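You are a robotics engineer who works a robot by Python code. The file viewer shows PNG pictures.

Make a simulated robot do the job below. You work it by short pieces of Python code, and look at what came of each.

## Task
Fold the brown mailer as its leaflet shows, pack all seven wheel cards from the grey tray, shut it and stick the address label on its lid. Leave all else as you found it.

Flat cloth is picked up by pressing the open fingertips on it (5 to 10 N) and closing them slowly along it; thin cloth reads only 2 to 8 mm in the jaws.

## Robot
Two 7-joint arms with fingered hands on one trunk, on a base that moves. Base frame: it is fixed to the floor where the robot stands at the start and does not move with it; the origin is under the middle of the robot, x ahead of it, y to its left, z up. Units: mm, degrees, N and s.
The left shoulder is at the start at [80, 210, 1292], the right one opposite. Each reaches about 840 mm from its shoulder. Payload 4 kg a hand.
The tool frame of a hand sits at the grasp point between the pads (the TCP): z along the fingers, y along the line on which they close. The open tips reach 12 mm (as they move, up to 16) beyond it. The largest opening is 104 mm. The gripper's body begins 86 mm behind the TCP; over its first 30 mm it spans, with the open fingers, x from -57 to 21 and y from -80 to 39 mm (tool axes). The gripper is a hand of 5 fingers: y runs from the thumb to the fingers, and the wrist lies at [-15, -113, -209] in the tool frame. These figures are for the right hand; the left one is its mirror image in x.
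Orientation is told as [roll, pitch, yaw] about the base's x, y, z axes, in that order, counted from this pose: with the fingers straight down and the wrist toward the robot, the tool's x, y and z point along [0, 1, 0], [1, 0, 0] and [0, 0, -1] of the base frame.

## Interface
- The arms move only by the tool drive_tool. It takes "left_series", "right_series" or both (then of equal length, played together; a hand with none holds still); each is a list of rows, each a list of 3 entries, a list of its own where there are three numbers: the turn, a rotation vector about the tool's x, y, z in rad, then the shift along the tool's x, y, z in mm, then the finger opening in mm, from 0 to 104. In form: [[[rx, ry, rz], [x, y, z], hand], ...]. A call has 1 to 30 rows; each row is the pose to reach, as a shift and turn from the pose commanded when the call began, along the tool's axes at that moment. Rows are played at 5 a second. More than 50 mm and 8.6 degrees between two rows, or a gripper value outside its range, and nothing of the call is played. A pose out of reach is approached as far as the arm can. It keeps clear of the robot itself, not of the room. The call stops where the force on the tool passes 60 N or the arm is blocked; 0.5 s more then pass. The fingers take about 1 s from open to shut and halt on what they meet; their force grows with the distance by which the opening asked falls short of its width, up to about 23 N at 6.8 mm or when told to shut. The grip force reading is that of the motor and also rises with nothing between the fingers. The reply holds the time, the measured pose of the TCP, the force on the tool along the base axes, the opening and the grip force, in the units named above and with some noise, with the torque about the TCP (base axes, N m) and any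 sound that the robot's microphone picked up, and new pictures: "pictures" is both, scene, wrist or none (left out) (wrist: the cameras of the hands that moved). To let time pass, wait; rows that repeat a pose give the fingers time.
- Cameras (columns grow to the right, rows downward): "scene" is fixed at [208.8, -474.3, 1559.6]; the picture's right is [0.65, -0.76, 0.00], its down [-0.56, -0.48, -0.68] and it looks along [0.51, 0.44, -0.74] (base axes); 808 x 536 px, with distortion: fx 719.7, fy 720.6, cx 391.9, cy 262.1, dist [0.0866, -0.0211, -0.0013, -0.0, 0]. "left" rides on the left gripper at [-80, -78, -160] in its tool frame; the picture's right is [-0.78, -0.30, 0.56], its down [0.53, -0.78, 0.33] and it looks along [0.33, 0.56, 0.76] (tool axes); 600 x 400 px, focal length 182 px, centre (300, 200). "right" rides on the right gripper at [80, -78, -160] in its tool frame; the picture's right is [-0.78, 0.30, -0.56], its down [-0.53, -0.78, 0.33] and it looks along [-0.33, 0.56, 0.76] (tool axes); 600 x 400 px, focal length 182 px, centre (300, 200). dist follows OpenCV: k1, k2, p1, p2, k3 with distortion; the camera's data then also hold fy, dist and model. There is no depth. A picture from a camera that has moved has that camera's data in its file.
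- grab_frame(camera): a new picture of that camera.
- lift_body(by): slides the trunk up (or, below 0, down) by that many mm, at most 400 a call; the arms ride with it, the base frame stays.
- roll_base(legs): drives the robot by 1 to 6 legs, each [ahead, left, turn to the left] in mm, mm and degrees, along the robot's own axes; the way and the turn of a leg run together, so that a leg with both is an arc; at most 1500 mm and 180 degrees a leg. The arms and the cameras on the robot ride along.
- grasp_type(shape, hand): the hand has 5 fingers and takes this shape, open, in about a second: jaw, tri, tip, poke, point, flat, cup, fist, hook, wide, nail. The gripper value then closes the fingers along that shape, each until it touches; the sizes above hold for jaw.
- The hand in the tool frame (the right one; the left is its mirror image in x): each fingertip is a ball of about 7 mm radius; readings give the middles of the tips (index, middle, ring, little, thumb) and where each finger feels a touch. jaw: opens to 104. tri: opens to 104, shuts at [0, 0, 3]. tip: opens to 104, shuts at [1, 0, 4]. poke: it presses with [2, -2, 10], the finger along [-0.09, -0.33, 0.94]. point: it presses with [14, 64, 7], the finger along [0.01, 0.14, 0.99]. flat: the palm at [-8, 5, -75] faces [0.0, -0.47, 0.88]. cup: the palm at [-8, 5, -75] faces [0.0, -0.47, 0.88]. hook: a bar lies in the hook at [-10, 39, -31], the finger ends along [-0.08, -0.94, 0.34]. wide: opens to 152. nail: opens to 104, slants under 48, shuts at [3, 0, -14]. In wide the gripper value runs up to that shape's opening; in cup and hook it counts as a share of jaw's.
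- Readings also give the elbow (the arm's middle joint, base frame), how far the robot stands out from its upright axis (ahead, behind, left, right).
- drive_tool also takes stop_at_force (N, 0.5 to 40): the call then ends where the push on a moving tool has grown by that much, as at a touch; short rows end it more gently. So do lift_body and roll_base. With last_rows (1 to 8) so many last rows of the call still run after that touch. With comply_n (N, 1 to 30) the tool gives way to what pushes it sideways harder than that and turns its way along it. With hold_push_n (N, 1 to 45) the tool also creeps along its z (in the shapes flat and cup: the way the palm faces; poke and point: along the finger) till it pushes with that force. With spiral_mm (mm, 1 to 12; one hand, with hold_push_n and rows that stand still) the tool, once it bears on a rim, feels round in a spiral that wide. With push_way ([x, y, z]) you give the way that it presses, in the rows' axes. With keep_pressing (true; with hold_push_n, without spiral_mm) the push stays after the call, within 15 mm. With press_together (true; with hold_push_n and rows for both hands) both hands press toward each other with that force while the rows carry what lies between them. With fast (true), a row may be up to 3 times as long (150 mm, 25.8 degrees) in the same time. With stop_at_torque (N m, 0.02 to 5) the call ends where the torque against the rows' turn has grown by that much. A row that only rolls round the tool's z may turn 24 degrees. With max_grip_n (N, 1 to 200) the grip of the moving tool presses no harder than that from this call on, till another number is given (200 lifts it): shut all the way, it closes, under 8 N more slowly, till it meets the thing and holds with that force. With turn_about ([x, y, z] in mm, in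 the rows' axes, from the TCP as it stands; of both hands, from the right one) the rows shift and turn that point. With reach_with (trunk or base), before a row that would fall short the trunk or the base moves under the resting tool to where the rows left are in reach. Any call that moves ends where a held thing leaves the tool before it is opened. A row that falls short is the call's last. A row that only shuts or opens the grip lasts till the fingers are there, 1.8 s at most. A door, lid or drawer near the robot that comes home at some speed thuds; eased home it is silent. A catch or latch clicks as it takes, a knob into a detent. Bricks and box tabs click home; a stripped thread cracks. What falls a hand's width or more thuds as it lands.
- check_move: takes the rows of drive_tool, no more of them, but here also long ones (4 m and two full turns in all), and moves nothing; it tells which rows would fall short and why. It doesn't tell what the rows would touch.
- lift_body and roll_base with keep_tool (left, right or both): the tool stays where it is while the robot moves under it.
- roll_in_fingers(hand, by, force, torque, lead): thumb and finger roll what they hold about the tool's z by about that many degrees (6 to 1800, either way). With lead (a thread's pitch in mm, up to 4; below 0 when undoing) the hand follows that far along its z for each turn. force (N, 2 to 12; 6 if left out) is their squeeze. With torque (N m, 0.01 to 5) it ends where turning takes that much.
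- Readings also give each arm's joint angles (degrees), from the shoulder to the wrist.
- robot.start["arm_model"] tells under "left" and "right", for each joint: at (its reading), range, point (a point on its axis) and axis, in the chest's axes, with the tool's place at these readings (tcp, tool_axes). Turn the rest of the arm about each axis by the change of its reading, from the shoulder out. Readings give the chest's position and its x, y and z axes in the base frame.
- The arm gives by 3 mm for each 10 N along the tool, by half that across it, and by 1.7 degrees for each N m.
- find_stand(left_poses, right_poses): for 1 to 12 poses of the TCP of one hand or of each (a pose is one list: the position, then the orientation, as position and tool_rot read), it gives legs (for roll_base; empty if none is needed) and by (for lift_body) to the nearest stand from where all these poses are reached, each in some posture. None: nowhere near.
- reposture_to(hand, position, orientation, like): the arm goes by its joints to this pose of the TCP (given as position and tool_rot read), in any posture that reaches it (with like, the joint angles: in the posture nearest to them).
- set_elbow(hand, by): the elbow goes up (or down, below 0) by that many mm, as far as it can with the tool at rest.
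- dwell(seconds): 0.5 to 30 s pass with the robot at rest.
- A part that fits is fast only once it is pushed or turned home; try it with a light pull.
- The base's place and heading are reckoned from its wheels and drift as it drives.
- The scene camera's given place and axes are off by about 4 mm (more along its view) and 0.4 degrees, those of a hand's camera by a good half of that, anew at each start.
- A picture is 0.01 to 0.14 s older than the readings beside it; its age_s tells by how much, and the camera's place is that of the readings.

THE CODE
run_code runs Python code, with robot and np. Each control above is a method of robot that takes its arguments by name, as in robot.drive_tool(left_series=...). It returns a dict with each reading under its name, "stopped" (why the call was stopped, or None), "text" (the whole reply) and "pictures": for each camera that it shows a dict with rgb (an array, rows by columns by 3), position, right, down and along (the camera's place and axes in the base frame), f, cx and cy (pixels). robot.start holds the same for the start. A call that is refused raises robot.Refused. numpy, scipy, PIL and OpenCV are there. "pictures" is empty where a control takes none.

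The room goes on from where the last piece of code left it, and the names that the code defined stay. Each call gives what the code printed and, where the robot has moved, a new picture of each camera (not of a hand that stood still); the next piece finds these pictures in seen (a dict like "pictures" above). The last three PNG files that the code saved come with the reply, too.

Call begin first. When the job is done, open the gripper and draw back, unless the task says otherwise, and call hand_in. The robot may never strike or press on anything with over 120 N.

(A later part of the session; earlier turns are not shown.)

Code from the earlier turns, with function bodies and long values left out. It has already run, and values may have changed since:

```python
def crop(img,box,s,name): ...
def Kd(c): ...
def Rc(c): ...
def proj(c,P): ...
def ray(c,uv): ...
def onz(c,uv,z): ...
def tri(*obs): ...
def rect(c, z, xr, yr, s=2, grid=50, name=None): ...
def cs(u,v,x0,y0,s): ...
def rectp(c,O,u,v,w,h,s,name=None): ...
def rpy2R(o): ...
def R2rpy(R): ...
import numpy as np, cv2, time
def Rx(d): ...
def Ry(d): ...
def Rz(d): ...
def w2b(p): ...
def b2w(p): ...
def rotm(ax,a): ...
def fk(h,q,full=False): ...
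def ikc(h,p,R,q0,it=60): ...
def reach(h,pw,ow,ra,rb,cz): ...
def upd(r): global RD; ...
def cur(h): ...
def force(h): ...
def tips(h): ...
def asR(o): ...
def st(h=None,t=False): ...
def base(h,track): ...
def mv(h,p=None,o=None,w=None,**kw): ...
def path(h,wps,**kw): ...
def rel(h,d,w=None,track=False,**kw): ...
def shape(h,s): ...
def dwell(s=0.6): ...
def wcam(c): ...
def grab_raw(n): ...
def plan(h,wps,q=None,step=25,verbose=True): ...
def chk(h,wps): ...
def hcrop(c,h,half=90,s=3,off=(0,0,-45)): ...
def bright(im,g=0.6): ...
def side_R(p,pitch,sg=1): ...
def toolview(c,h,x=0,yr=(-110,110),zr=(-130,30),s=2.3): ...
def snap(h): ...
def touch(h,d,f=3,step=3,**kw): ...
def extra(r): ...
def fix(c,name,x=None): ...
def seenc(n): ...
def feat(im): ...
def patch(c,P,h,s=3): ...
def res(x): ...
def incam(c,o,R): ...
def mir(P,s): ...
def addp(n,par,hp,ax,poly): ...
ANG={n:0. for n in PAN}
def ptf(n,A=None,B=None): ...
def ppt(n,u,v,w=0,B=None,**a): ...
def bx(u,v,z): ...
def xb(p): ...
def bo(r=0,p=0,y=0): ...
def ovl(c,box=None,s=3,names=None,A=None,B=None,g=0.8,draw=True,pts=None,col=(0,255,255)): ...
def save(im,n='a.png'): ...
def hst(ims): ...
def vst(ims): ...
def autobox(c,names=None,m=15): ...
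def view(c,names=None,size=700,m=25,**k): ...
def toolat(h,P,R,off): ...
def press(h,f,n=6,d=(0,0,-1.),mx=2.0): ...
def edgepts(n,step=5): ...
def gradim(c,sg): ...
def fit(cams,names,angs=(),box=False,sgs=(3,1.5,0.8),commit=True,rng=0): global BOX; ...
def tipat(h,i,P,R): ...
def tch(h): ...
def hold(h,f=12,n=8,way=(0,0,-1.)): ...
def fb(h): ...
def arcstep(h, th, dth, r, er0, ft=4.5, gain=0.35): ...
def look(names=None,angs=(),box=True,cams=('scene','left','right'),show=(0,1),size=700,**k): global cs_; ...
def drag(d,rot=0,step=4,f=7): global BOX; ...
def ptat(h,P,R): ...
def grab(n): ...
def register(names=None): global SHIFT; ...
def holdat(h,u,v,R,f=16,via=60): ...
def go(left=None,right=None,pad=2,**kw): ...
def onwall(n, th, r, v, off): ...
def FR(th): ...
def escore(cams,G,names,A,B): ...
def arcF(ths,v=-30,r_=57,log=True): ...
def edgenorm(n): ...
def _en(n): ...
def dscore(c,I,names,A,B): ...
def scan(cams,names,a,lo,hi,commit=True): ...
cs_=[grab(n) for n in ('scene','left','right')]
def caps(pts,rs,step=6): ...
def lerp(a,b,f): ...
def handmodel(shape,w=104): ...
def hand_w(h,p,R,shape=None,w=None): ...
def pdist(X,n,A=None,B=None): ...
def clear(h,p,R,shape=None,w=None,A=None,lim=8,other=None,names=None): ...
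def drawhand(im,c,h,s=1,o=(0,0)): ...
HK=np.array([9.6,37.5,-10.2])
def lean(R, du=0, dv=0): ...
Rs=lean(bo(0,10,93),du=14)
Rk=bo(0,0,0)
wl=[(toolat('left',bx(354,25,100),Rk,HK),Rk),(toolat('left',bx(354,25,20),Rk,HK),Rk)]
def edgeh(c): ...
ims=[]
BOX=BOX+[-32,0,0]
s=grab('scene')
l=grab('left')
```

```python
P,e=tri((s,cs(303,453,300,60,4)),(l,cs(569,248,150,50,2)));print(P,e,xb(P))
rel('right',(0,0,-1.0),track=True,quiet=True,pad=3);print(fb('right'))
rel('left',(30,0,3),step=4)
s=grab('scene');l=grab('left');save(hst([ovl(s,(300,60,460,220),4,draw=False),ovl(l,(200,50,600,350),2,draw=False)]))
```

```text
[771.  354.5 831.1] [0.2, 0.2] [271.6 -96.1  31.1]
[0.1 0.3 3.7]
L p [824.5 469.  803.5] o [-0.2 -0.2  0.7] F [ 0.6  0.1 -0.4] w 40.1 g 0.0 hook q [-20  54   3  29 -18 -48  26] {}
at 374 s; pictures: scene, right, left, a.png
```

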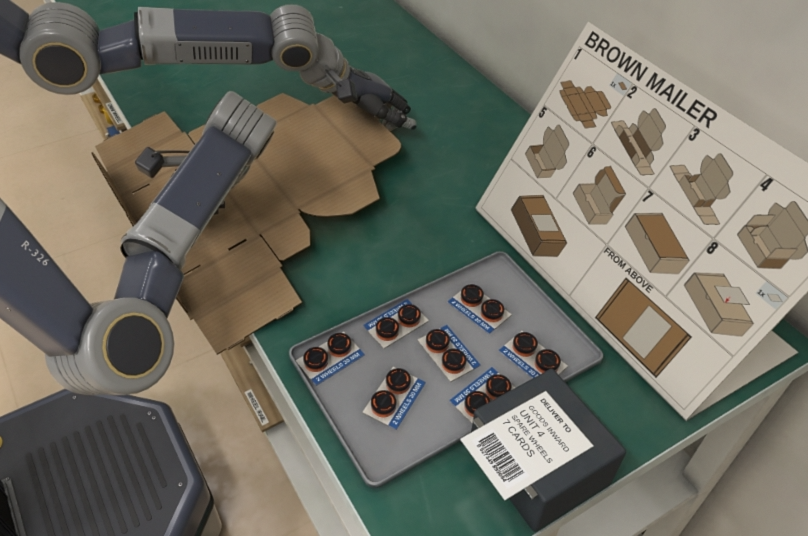

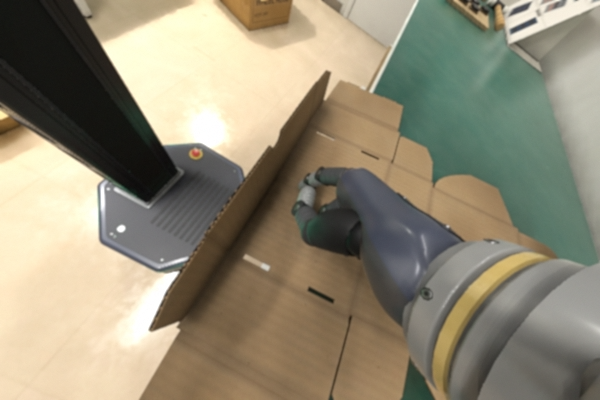

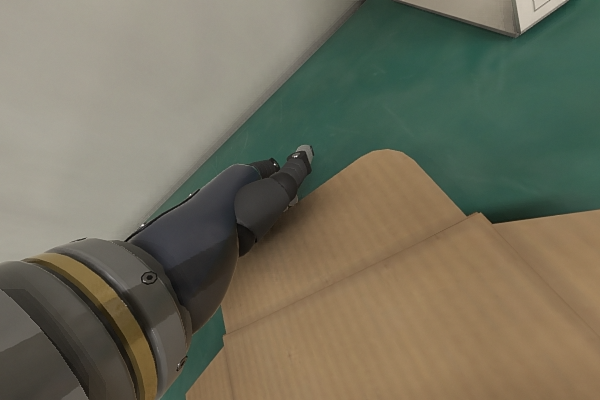

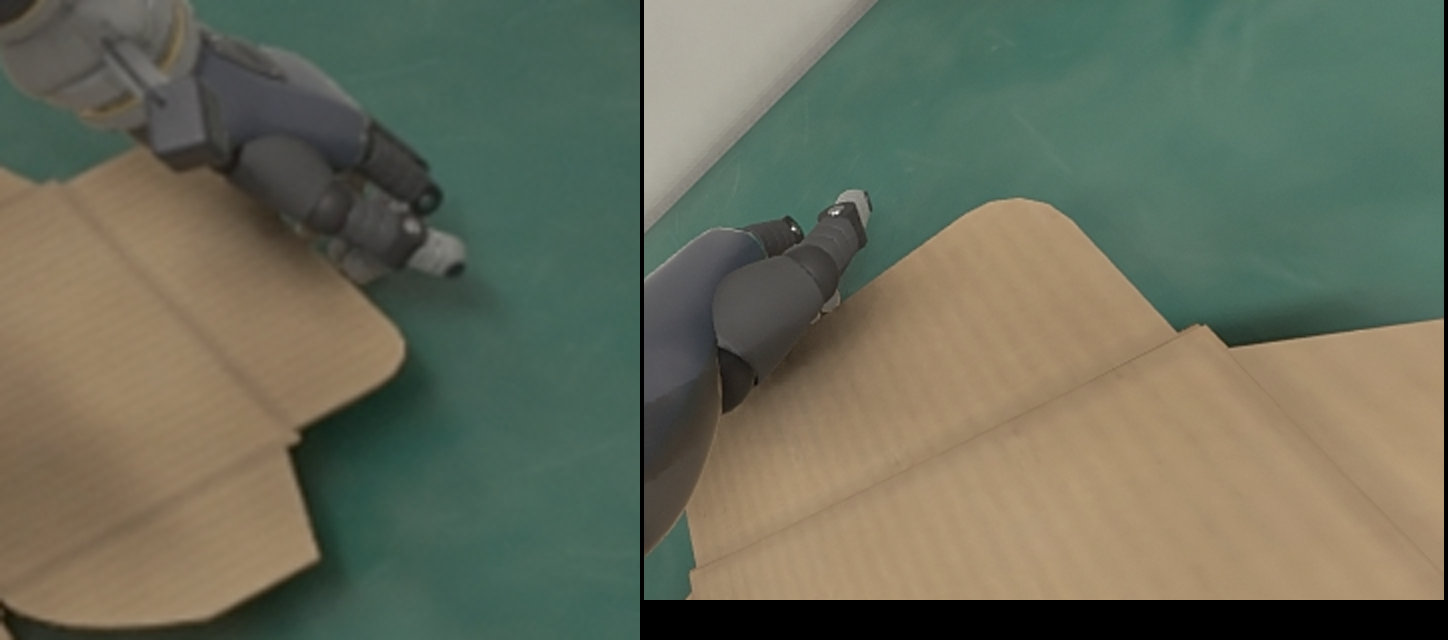

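```python
P,e=tri((s,cs(299,438,300,60,4)),(l,cs(558,324,200,50,2)));print(P,e,xb(P))
ze=(xb(P)[2]-3)*342/279+2;ue=xb(P)[0]+63;print('edge',ue,ze)
Rk=lean(bo(0,0,0),dv=16)
M=hand_w('left',toolat('left',bx(ue-20,62,ze-25),Rk,HK),Rk)
for k in ('index','middle','ring','little','thumb'):
    X=np.array([xb(x) for x in M[k][:,:3]]);print(k,X[0],X[2],X[5])
rel('left',(10,0,8),quiet=True)
path('left',[(toolat('left',bx(ue+28,62,ze-22),Rk,HK),Rk)],step=8)
mv('left',toolat('left',bx(ue-20,62,ze-25),Rk,HK),Rk,step=3,stop_at_force=2);print([xb(t) for t in tips('left')],tch('left'))
s=grab('scene');l=grab('left');save(hst([ovl(s,(300,60,460,220),4,draw=False),ovl(l,(200,50,600,350),2,draw=False)]))
```

```text
[767.9 352.5 841.3] [0.5, 0.5] [268.5 -98.   41.3]
edge 331.4600602935291 48.958390046611505
index [306.6  47.   35.3] [321.5  47.5  40.9] [331.6  51.2  56.6]
middle [311.5  62.   24. ] [327.   63.   29.7] [336.7  66.8  45.8]
ring [304.6  81.1  24.8] [320.   82.   30.5] [330.5  86.3  45.6]
little [295.  102.4  33. ] [309.  103.8  37.8] [321.  108.8  55.1]
thumb [323.   14.9  70.5] [310.3  20.6  74.5] [292.8  29.7  81.3]
L p [820.2 503.8 818.7] o [-15.7  -0.1   1. ] F [-0.8 -0.1 -0.4] w 40.1 g 0.0 hook q [-14  47  12  43   2 -50   8] {}
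L p [770.5 499.  816. ] o [-16.2   0.2   1. ] F [ 2.3 -0.   0. ] w 40.1 g 0.0 hook q [-19  36  14  59   2 -56  10] {'touch': [[-10.8, 46.1, -33.5], None, None, None, None]}
[array([307. ,  45. ,  33.3]), array([311.8,  60.3,  23. ]), array([305. ,  79.4,  23.8]), array([296.3, 101.2,  31.9]), array([322. ,  12.5,  69.2])] {0: [320.5, 47.1, 51.0]}
at 381 s; pictures: scene, right, left, a.png
```

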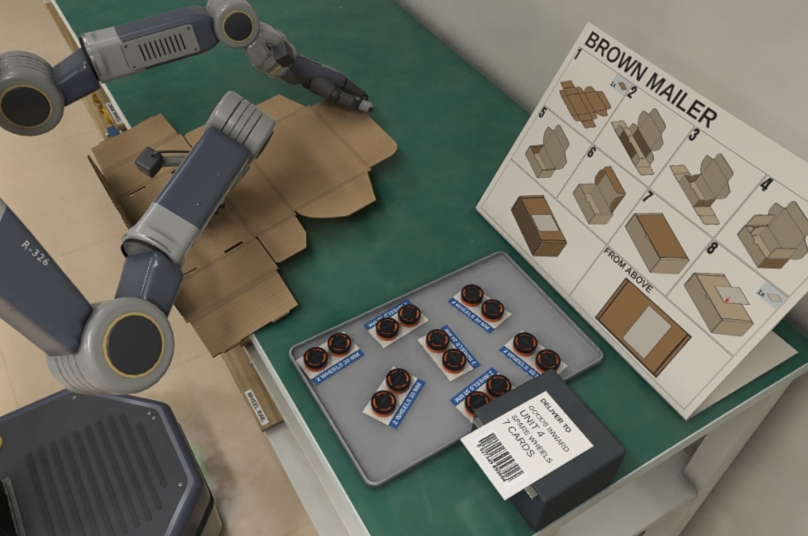

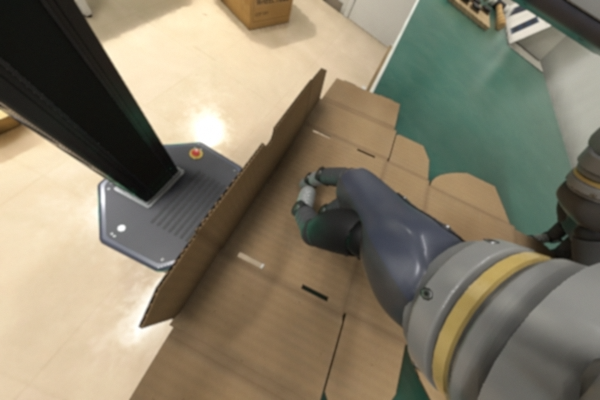

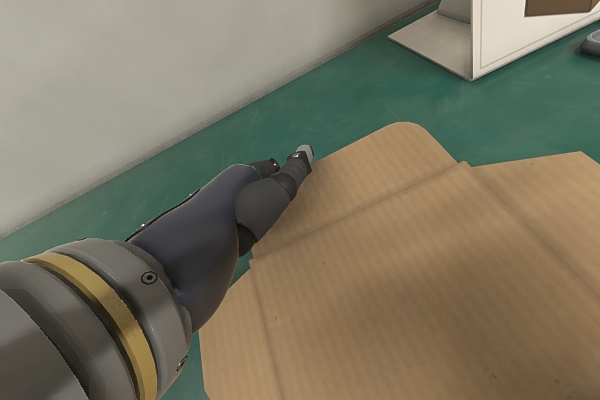

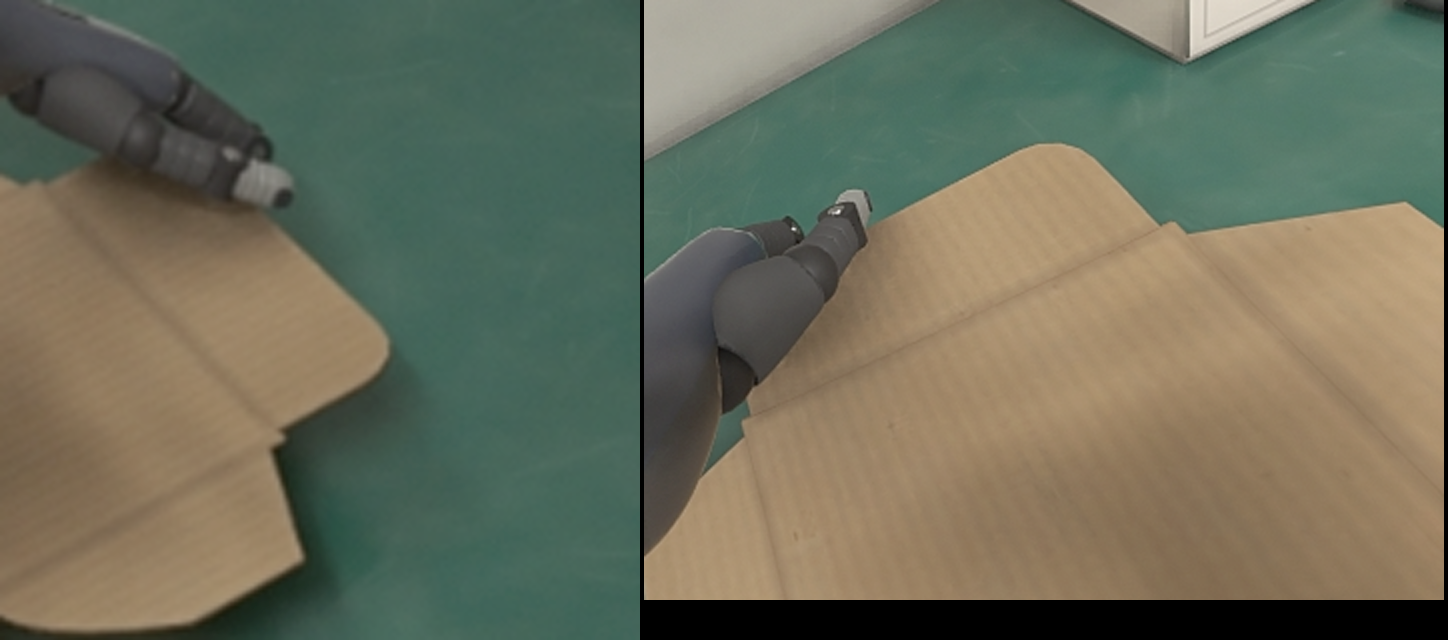

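```python
BOX=BOX+[-8,0,0]
HI=np.array([-7.8,32.6,-17.1]) # left index tip in hook
p,R=cur('left');Pi=p+R@HI;print(xb(Pi))
Rk=lean(bo(0,0,0),dv=14,du=12)
mv('left',toolat('left',Pi+[0,0,6],Rk,HI),Rk,step=3,ang=3);print(tch('left'))
path('right',[(cur('right')[0]+[0,0,10],None)],step=2,quiet=True)
path('right',[(cur('right')[0]+[0,0,100],None)],quiet=True);print(tch('left'))
Rp=bo(0,0,15)
wr=[(ptat('right',bx(-60,-20,130),Rp),Rp),(ptat('right',bx(-115,0,110),Rp),Rp),(ptat('right',bx(-105,0,14),Rp),Rp)]
plan('right',wr);print(clear('right',*wr[-1],lim=20,other=True))
look(['base','Sl','Il','Sr','Ir'],sgs=(4,2,1),show=(0,2))
```

```text
[314.9  45.3  34.5]
L p [767.  499.4 828.3] o [-14.   11.9   1.3] F [-0.3  0.9  0. ] w 40.1 g 0.0 hook q [-17  46  13  50  -1 -68  12] {}
{}
{}
  plan [373. 392. 930.] q [  71.   20. -139.  143.  -18. -105.   49.] err 0.2 0.1 elbow [235. 117. 947.] wrist [ 268.  346. 1139.]
  plan [318. 411. 910.] q [  51.   23. -146.  140.  -26. -113.   70.] err 0.1 0.1 elbow [284. 125. 953.] wrist [ 213.  365. 1119.]
  plan [328. 411. 814.] q [  33.   42. -146.  125.  -14.  -98.  102.] err 0.3 0.2 elbow [ 381.  110. 1010.] wrist [ 223.  365. 1023.]
{}
fit {} BOX [490.  444.6   1.7] score 0.37
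at 386 s; pictures: scene, right, left, a.png
```

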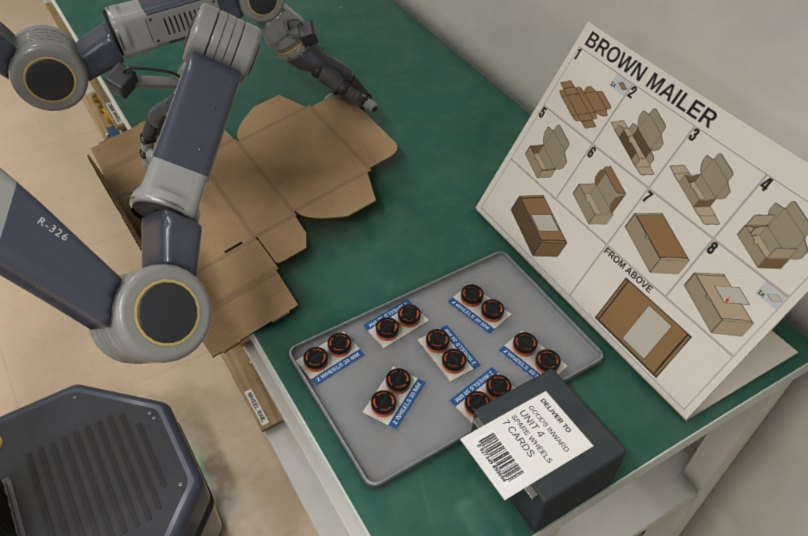

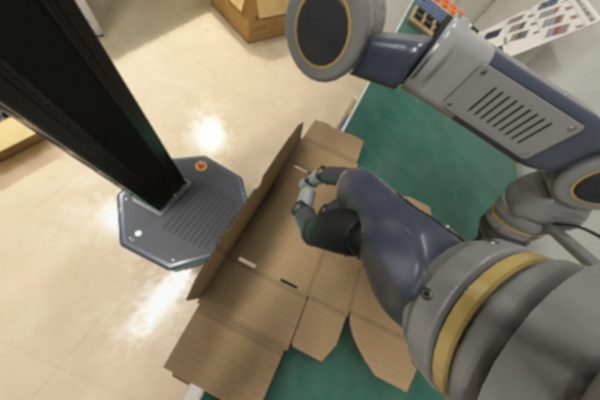

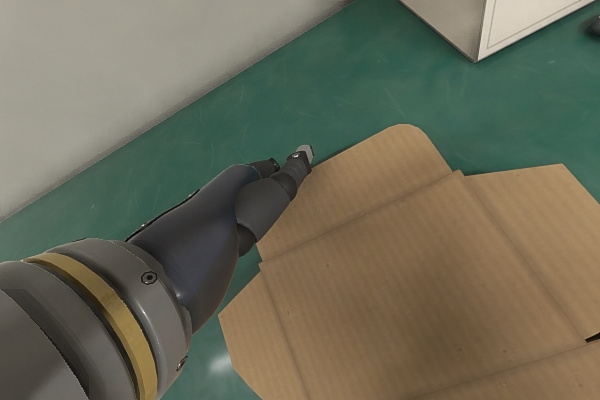

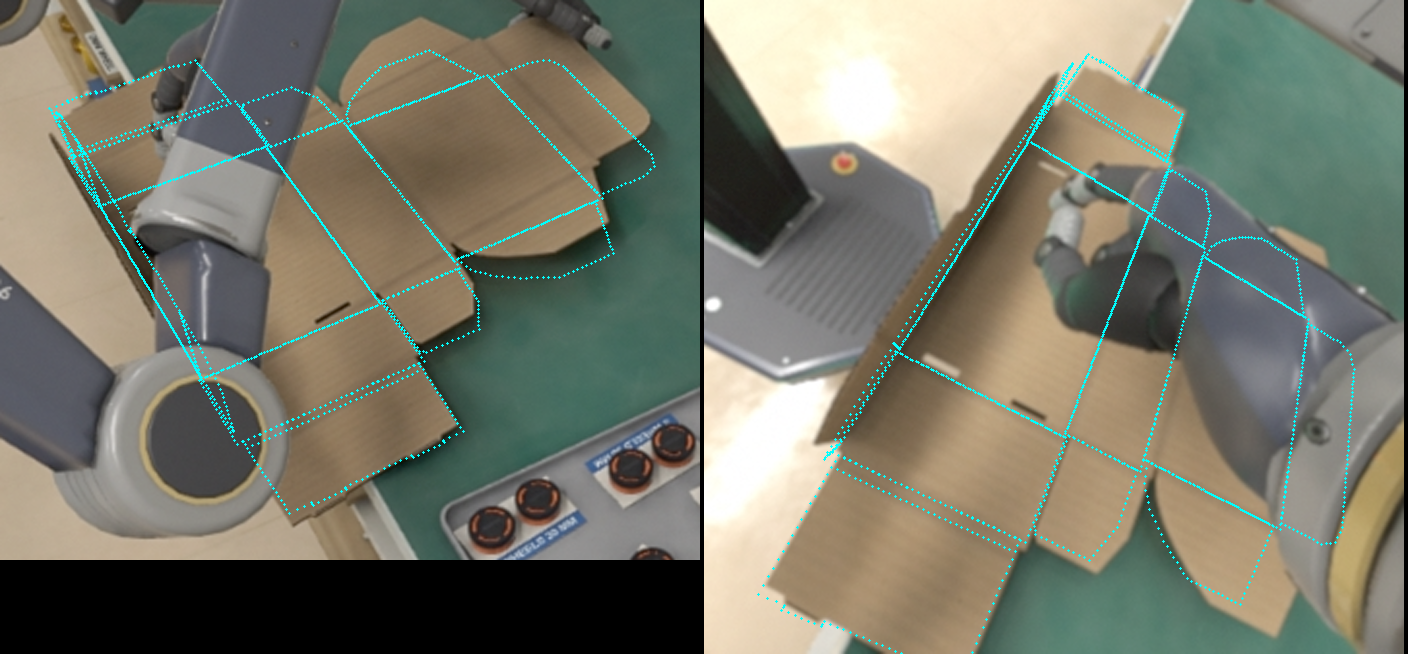

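```python
Rp=bo(0,8,55)
wr=[(ptat('right',bx(-75,0,115),Rp),Rp),(ptat('right',bx(-104,0,100),Rp),Rp),(ptat('right',bx(-100,0,36),Rp),Rp)]
plan('right',wr);path('right',wr)
for i in range(8):
    rel('right',(2.5,0,0),track=True,quiet=True,pad=2)
    if tch('right'): break
print(i,xb(tips('right')[0]),tch('right'),tch('left'))
pl,_=cur('left');pr,_=cur('right')
go(left=(pl+[32,0,4],None),right=(pr+[34,0,3],None),step=3);print(tch('right'),tch('left'))
BOX=BOX+[34,0,0]
s=grab('scene');l=grab('left');save(hst([ovl(s,(300,60,460,220),4,draw=False),ovl(l,(200,50,600,350),2,draw=False)]))
```

```text
plan [392. 382. 924.] q [  68.   21. -102.  137.   29. -100.   -3.] err 0.2 0.2 elbow [232. 123. 944.] wrist [ 359.  305. 1147.]
  plan [363. 381. 909.] q [  80.   29. -122.  140.   26.  -92.    4.] err 0.2 0.2 elbow [219.  80. 964.] wrist [ 330.  304. 1132.]
  plan [367. 382. 845.] q [  86.   37. -137.  131.   21.  -72.    6.] err 0.1 0.0 elbow [209.  41. 992.] wrist [ 334.  304. 1068.]
R p [366.2 381.4 844.3] o [-0.3  8.3 56.8] F [-0.1  0.2 -0.5] w 95.9 g 0.1 point q [  85   38 -137  132   21  -72    8] {}
5 [-85.6  -0.9  35.5] {0: [-79.5, -1.3, 46.4]} {0: [328.3, 43.1, 49.1]}
L p [799.1 499.1 833.3] o [-14.   11.9   1.3] F [0.2 0.4 0.8] w 40.1 g 0.1 hook q [-15  54  13  37  -2 -64  12] {}
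R p [415.7 381.4 846.9] o [-0.2  8.3 56.8] F [ 0.2 -0.   0.2] w 0.0 g 0.0 point q [  78   32 -120  125   29  -77   -2] {}
{} {}
at 396 s; pictures: scene, right, left, a.png
```

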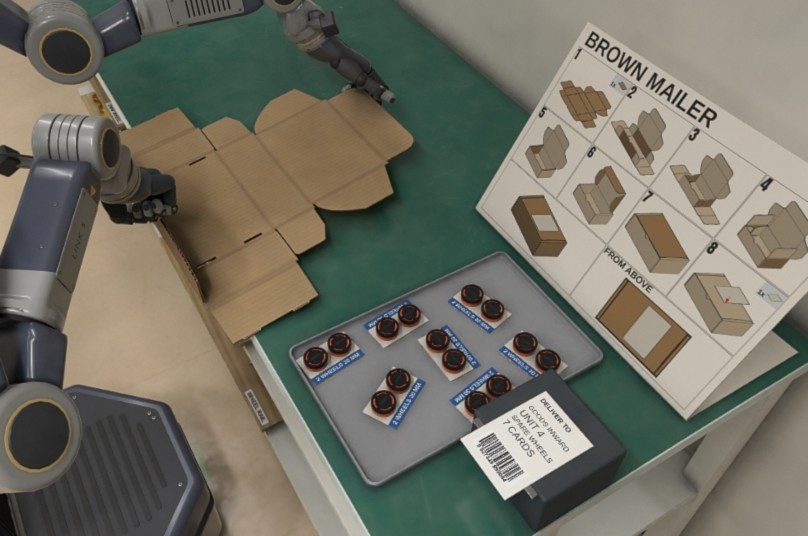

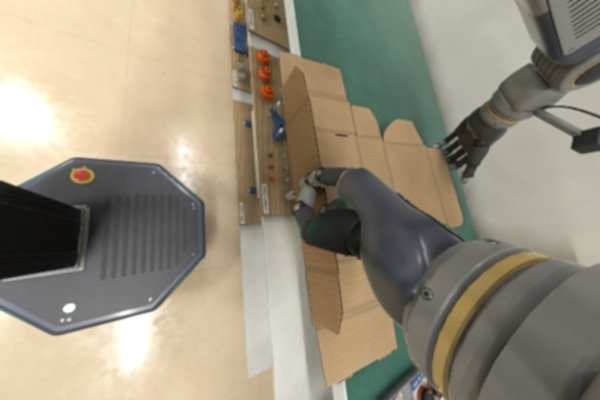

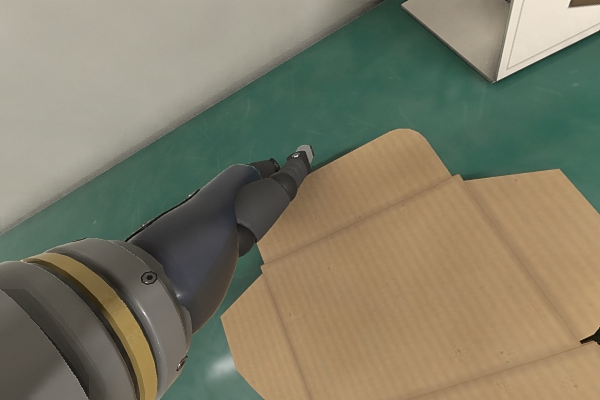

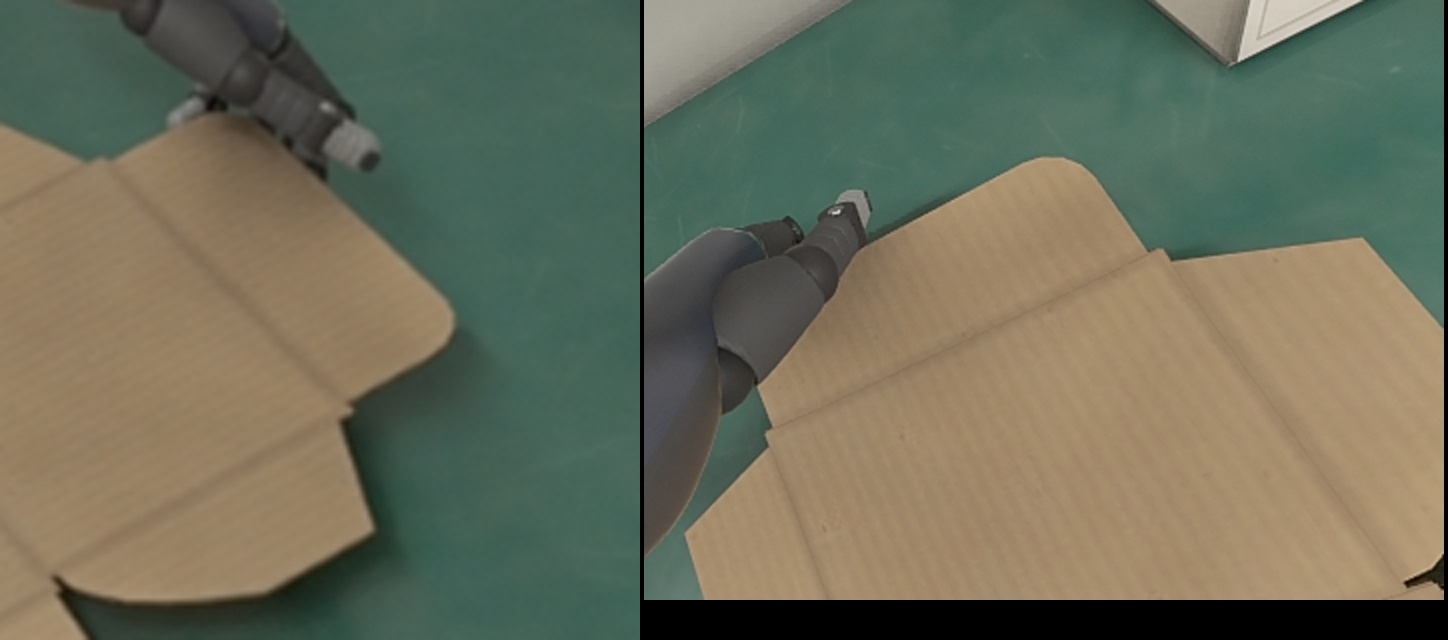

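```python
rel('right',(-8,0,0),quiet=True);rel('right',(0,0,70),quiet=True)
Rh=bo(0,14,55)
mv('right',ptat('right',bx(10,-15,110),Rh),Rh,quiet=True)
look(['base','Sl','Il','Sr','Ir'],sgs=(4,2,1),show=None)
def Mb(th): return np.interp(th,[0,28,60,130],[0,.31,.21,.2])
def lidA(th): M=Mb(th);return dict(B=th,lid=M*73,T=M*21)
def hookpose(th,ins=12,v=45):
    A=lidA(th);t=sum(A.values())
    R=lean(bo(0,0,0),dv=14,du=np.interp(t,[10,50,125],[12,0,-22]))
    return toolat('left',ppt('T',336.5-ins,v,-8.8,**A),R,HI),R,A
ph=ptat('right',bx(10,-15,10),Rh)
for th in (5,15,28,45,60,75,90):
    p,R,A=hookpose(th);print(th,xb(p+R@HI),clear('left',p,R,A=A,other=(ph,Rh)),clear('right',ph,Rh,A=A,lim=15))
plan('left',[hookpose(th)[:2] for th in (5,15,28,45,60,75,90)])
p,R=cur('left');print(xb(p+R@HI))
```

```text
fit {} BOX [520.3 446.3   1.5] score 0.36
Traceback (most recent call last):
  File "code50", line 14, in <module>
    p,R,A=hookpose(th);print(th,xb(p+R@HI),clear('left',p,R,A=A,other=(ph,Rh)),clear('right',ph,Rh,A=A,lim=15))
          ~~~~~~~~^^^^
  File "code50", line 11, in hookpose
    return toolat('left',ppt('T',336.5-ins,v,-8.8,**A),R,HI),R,A
                         ~~~^^^^^^^^^^^^^^^^^^^^^^^^^^
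TypeError: 'int' object is not subscriptable
at 400 s; pictures: scene, right
```

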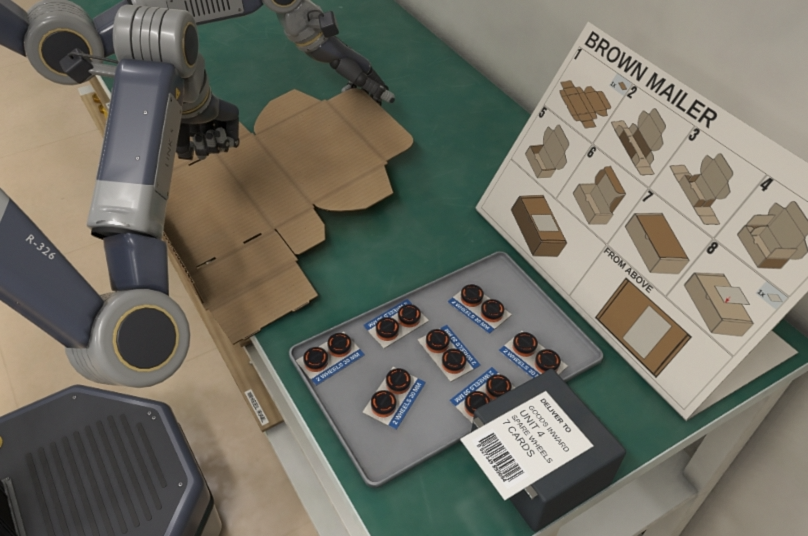

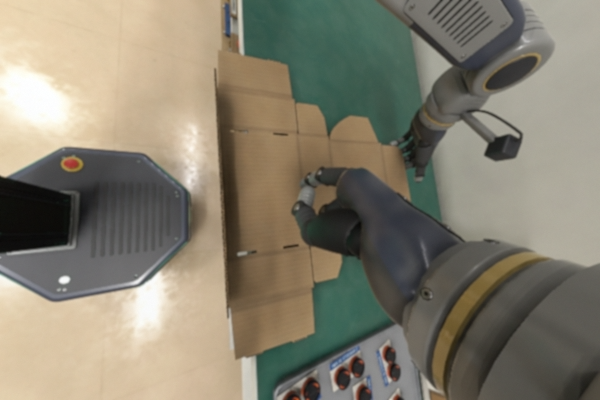

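```python
def ppt(n,u,v,w=0,box=None,**a):
    R,t=ptf(n,{**ANG,**a},box);return R@np.array([u,v,w],float)+t
mv('right',ptat('right',bx(8,-15,28),Rh),Rh,quiet=True)
rel('right',(0,0,-24),step=2,stop_at_force=4,quiet=True);hold('right',16,n=12);print(tch('right'),tch('left'))
look(['base','Sl','Il','Sr','Ir'],sgs=(4,2,1),show=None)
ANG.update(B=6,lid=4,T=1)
fit(cs_,['Bl','Br','lid','T','Dl','Dr'],angs=['B','lid','T'],sgs=(4,2,1))
save(hst([view(cs_[0]),view(cs_[1])]))
for th in (5,15,28,45,60,75,90):
    p,R,A=hookpose(th);print(th,xb(p+R@HI),clear('left',p,R,A=A,other=True),clear('right',*cur('right'),A=A,lim=15))
plan('left',[hookpose(th)[:2] for th in (5,15,28,45,60,75,90)])
p,R=cur('left');print(xb(p+R@HI),xb(ppt('T',336.5,45)))
```

```text
>> stopped in row 12 (right hand): the force on the tool changed by as much as was asked; the commanded pose now 
R p [507.2 373.1 822.8] o [ 0.1 12.  56.7] F [-2.2 -3.9 14.5] w 95.9 g 0.1 point q [ 53  25 -85 106  33 -82 -17] {'touch': [[10.8, 67.9, 4.5], None, None, None, None]}
{0: [13.4, -12.9, 4.3]} {0: [315.1, 41.0, 50.2]}
fit {} BOX [519.2 445.5   1.4] score 0.4
fit {'B': 7.1, 'lid': 6.1, 'T': -1.7} BOX [519.2 445.5   1.4] score 0.62
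5 [323.3  45.   29.4] {'index-T': 0, 'ring-T': 7, 'little-T': 1} {'index-base': -1, 'index-table': 3}
15 [304.6  45.   99.7] {'index-T': 0, 'ring-T': 7, 'little-T': 0} {'index-base': -1, 'index-table': 3}
28 [250.9  45.  176.8] {'index-T': 0, 'ring-T': 4, 'little-T': 0} {'index-base': -1, 'index-table': 3}
45 [204.1  45.  216.3] {'index-T': 0, 'ring-T': 3, 'little-T': 0} {'index-base': -1, 'index-table': 3}
60 [155.7  45.  240.8] {'index-T': 0, 'ring-T': 1, 'little-T': 1} {'index-base': -1, 'index-table': 3}
75 [ 91.4  45.  254.9] {'index-T': 0, 'middle-T': 7, 'ring-T': 0, 'little-T': 2} {'index-base': -1, 'index-table': 3}
90 [ 25.7  45.  252.1] {'index-T': 0, 'middle-T': 5, 'ring-T': -2, 'little-T': 3} {'index-base': -1, 'index-table': 3, 'little-lid': 3, 'palm-lid': 2, 'palm-Dr': 13}
  plan [805. 501. 818.] q [-14.  56.  13.  30.  -2. -59.  11.] err 0.1 0.1 elbow [ 435.  595. 1038.] wrist [ 734.  564. 1037.]
  plan [788. 501. 885.] q [-17.  49.  13.  55.  -2. -70.  12.] err 0.0 0.0 elbow [ 407.  589. 1009.] wrist [ 694.  563. 1094.]
  plan [737. 499. 957.] q [-21.  40.  12.  82.  -3. -80.  14.] err 0.0 0.0 elbow [370. 588. 980.] wrist [ 615.  561. 1152.]
  plan [691. 498. 995.] q [-23.  36.  11.  97.  -4. -88.  16.] err 0.0 0.0 elbow [349. 588. 967.] wrist [ 557.  560. 1182.]
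  plan [ 644.  497. 1018.] q [-26.  31.   9. 110.  -6. -93.  18.] err 0.3 0.0 elbow [326. 592. 954.] wrist [ 500.  559. 1197.]
  plan [ 582.  496. 1030.] q [-30.  22.   7. 125. -10. -95.  21.] err 0.0 0.0 elbow [285. 605. 936.] wrist [ 425.  557. 1198.]
  plan [ 518.  494. 1025.] q [-37.   8.   2. 138. -18. -92.  28.] err 0.1 0.1 elbow [222. 640. 922.] wrist [ 349.  555. 1181.]
[317.   43.1  44.9] [331.1  45.   53.8]
at 407 s; pictures: scene, right, a.png
```

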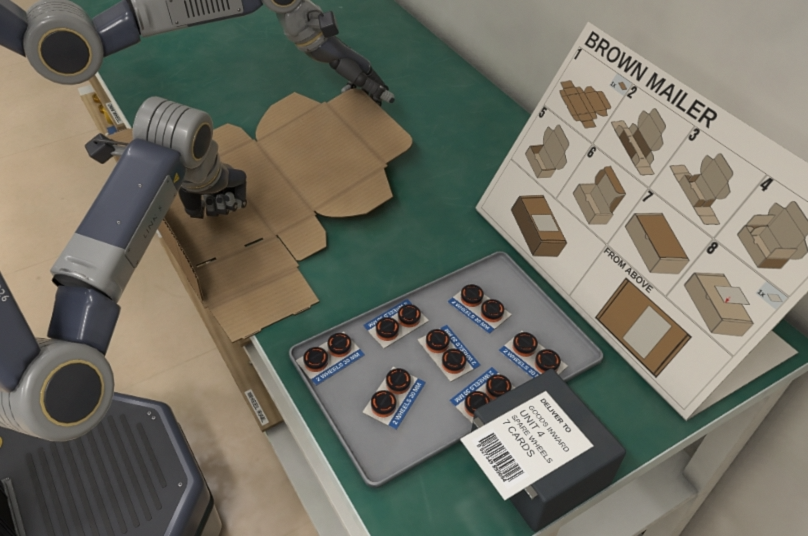

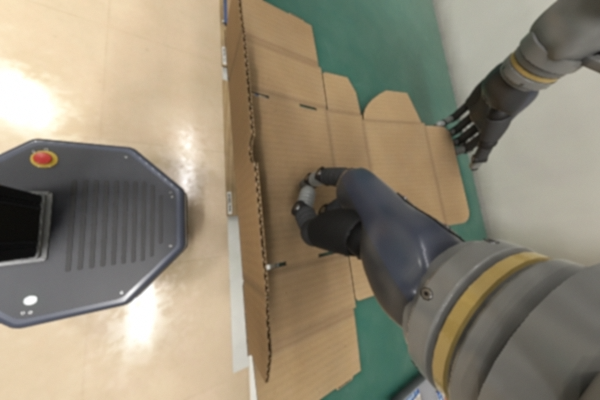

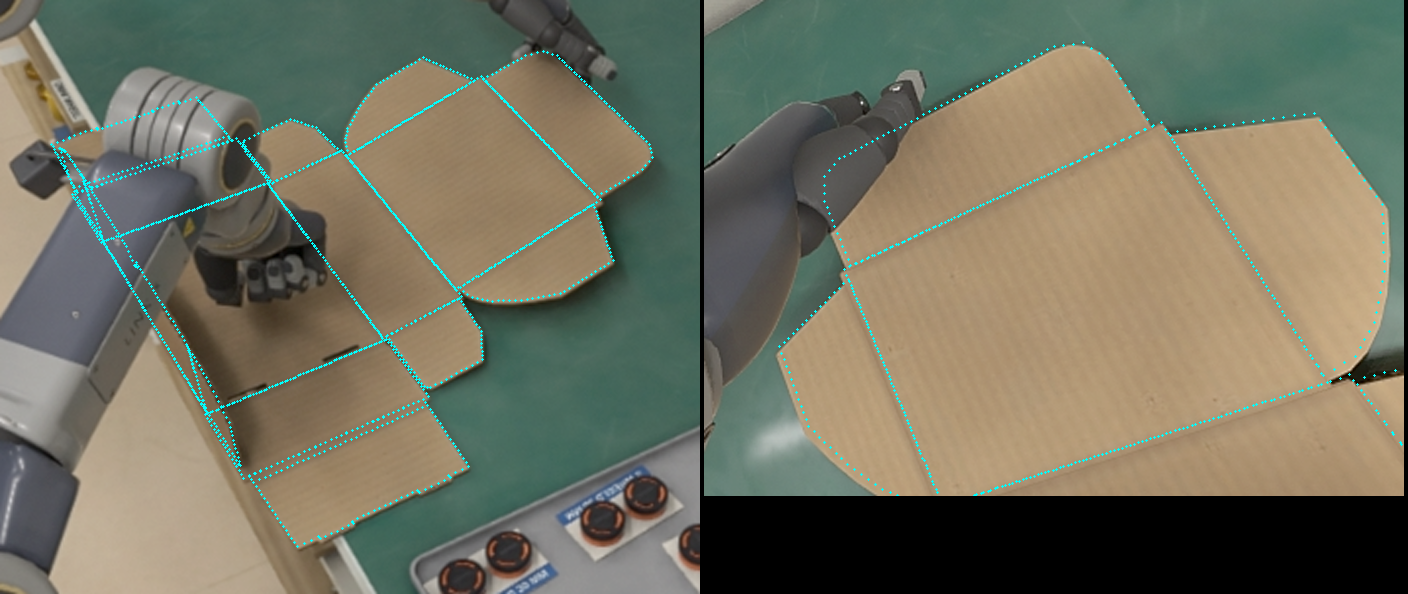

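```python
def loc(n,P):
    R,t=ptf(n);return (np.array(P)-t)@R
LIDN=['Bl','Br','lid','T','Dl','Dr']
def lidstep(dphi,share):
    p,R=cur('left');X=xb(p+R@HI);lu=loc('T',p+R@HI);ins=336.5-lu[0]
    d=X[[0,2]]-[69.5,1.7];r=np.linalg.norm(d);phi=np.degrees(np.arctan2(d[1],d[0]))+dphi
    r+=np.clip(ins-12.5,-4,4)-share[1]*dphi*0.15
    ANG['B']+=dphi*share[0];ANG['lid']+=dphi*share[1];ANG['T']+=dphi*share[1]*.25
    t=ANG['B']+ANG['lid']+ANG['T']
    Rk=lean(bo(0,0,0),dv=14,du=np.interp(t,[10,50,125],[12,0,-22]))
    P=bx(69.5+r*np.cos(np.radians(phi)),44,1.7+r*np.sin(np.radians(phi)))
    rr=mv('left',toolat('left',P,Rk,HI),Rk,step=6,ang=3,quiet=True,pad=3)
    look(LIDN,angs=['B','lid','T'],box=False,sgs=(4,2,1),show=None)
    p,R=cur('left');print('  phi %.0f'%phi,'tip in T',loc('T',p+R@HI),'F',fb('left'),{i:loc('T',bx(*x)).round() for i,x in tch('left').items()},fb('right'))
for i in range(4): lidstep(7,(0.65,0.45))
save(hst([view(cs_[0]),view(cs_[1])]))
```

```text
fit {'B': 12.8, 'lid': 8.0, 'T': -2.2} BOX [519.2 445.5   1.4] score 0.61
  phi 17 tip in T [322.2  43.   -4.8] F [-0.1 -0.3  0.2] {0: array([322.,  42.,   1.])} [-1.8 -2.6 14.5]
fit {'B': 16.6, 'lid': 11.7, 'T': -0.5} BOX [519.2 445.5   1.4] score 0.65
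  phi 24 tip in T [325.2  45.1  -5.9] F [ 1.4 -0.4 -0.5] {0: array([325.,  45.,  -1.])} [-0.3 -0.6 16. ]
fit {'B': 22.2, 'lid': 13.7, 'T': -0.7} BOX [519.2 445.5   1.4] score 0.64
  phi 31 tip in T [322.7  42.5  -4.4] F [ 1.4  0.9 -0.6] {0: array([323.,  42.,   1.]), 3: array([310.,  93.,   0.])} [-0.7 -0.8 15.9]
fit {'B': 29.3, 'lid': 12.9, 'T': 0.3} BOX [519.2 445.5   1.4] score 0.6
  phi 38 tip in T [322.7  44.2  -5.5] F [-0.6 -0.9 -0.8] {0: array([323.,  43.,  -1.])} [-0.9 -0.7 15.6]
at 414 s; pictures: scene, right, left, a.png
```

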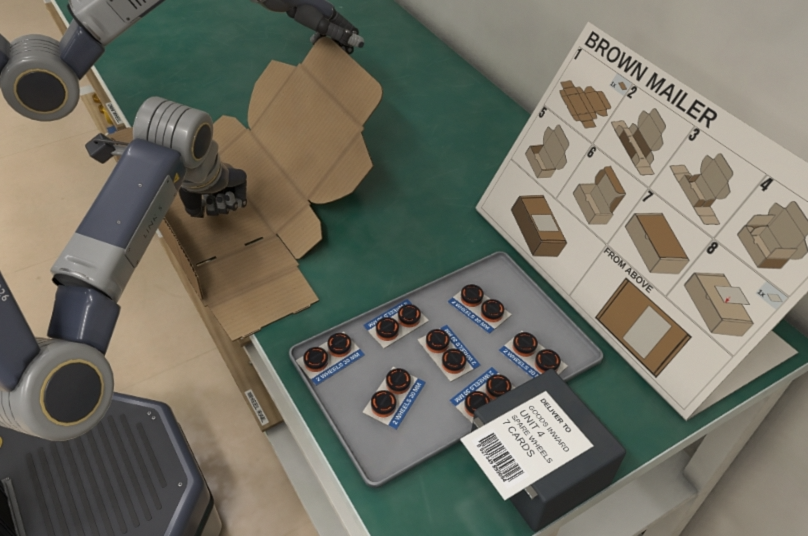

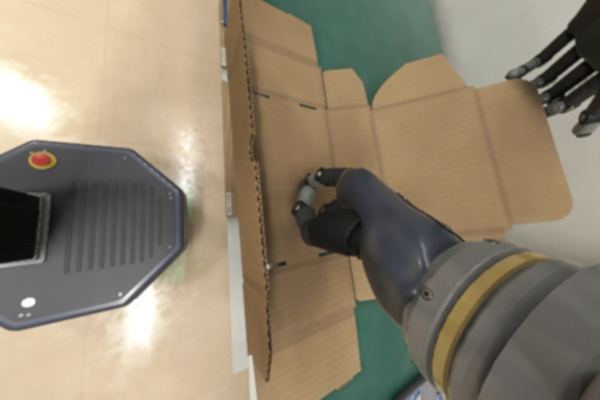

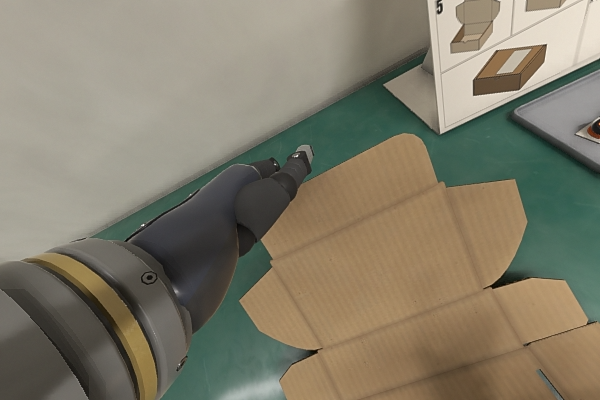

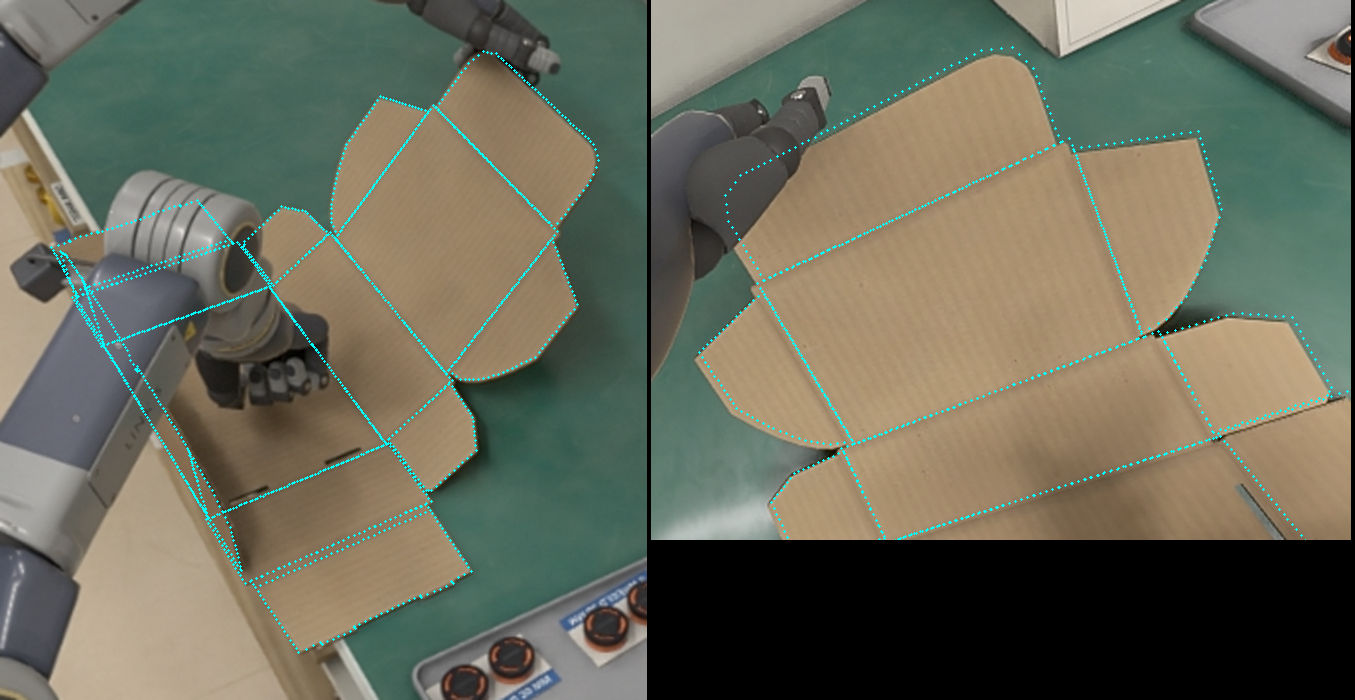

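```python
def lidstep(dphi,share):
    p,R=cur('left');X=xb(p+R@HI);lu=loc('T',p+R@HI);ins=336.5-lu[0]
    d=X[[0,2]]-[69.5,1.7];r=np.linalg.norm(d);phi=np.degrees(np.arctan2(d[1],d[0]))+dphi
    r+=np.clip(ins-17,-3,3)
    ANG['B']+=dphi*share[0];ANG['lid']+=dphi*share[1]
    t=ANG['B']+ANG['lid']+ANG['T']
    Rk=lean(bo(0,0,0),dv=14,du=np.interp(t,[10,50,125],[12,0,-22]))
    P=bx(69.5+r*np.cos(np.radians(phi)),44,1.7+r*np.sin(np.radians(phi)))
    rr=mv('left',toolat('left',P,Rk,HI),Rk,step=6,ang=3,quiet=True,pad=3)
    look(LIDN,angs=['B','lid','T'],box=False,sgs=(3,1.5,1),show=None)
    p,R=cur('left');print('  phi %.0f r %.0f'%(phi,r),'tip in T',loc('T',p+R@HI),'F',fb('left'),{i:loc('T',bx(*x)).round() for i,x in tch('left').items()},fb('right'))
for i in range(6): lidstep(8,(1,0))
save(hst([view(cs_[0]),view(cs_[1])]))
```

```text
fit {'B': 34.4, 'lid': 16.9, 'T': 2.0} BOX [519.2 445.5   1.4] score 0.61
  phi 45 r 249 tip in T [321.2  45.6  -7.3] F [ 1.2  0.8 -0.1] {0: array([321.,  45.,  -3.])} [-1.2 -0.4 16.3]
fit {'B': 42.4, 'lid': 16.8, 'T': 4.9} BOX [519.2 445.5   1.4] score 0.6
  phi 53 r 249 tip in T [319.8  43.7  -9. ] F [0.4 0.7 0.1] {0: array([320.,  43.,  -5.])} [-0.7  0.3 14.4]
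fit {'B': 50.4, 'lid': 17.0, 'T': 4.8} BOX [519.2 445.5   1.4] score 0.58
  phi 62 r 249 tip in T [318.2  42.8  -8.3] F [ 0.7  0.4 -0.4] {0: array([318.,  42.,  -3.])} [-1.3 -1.  15.6]
fit {'B': 58.4, 'lid': 17.0, 'T': 4.8} BOX [519.2 445.5   1.4] score 0.57
  phi 70 r 249 tip in T [320.   43.8  -8.9] F [ 0.7 -0.8 -1.4] {0: array([320.,  45.,  -3.])} [-0.6 -0.6 15.3]
fit {'B': 66.0, 'lid': 17.3, 'T': 4.0} BOX [519.2 445.5   1.4] score 0.53
  phi 78 r 249 tip in T [321.1  44.5  -6.9] F [ 1.2 -0.1  0. ] {0: array([321.,  44.,  -1.])} [-1.  -0.3 15.7]
fit {'B': 74.9, 'lid': 16.5, 'T': 3.7} BOX [519.2 445.5   1.4] score 0.51
  phi 86 r 248 tip in T [320.   44.3  -7.1] F [ 0.4  0.  -0.4] {0: array([321.,  44.,  -2.])} [ 0.2  0.3 15.4]
at 426 s; pictures: scene, right, left, a.png
```

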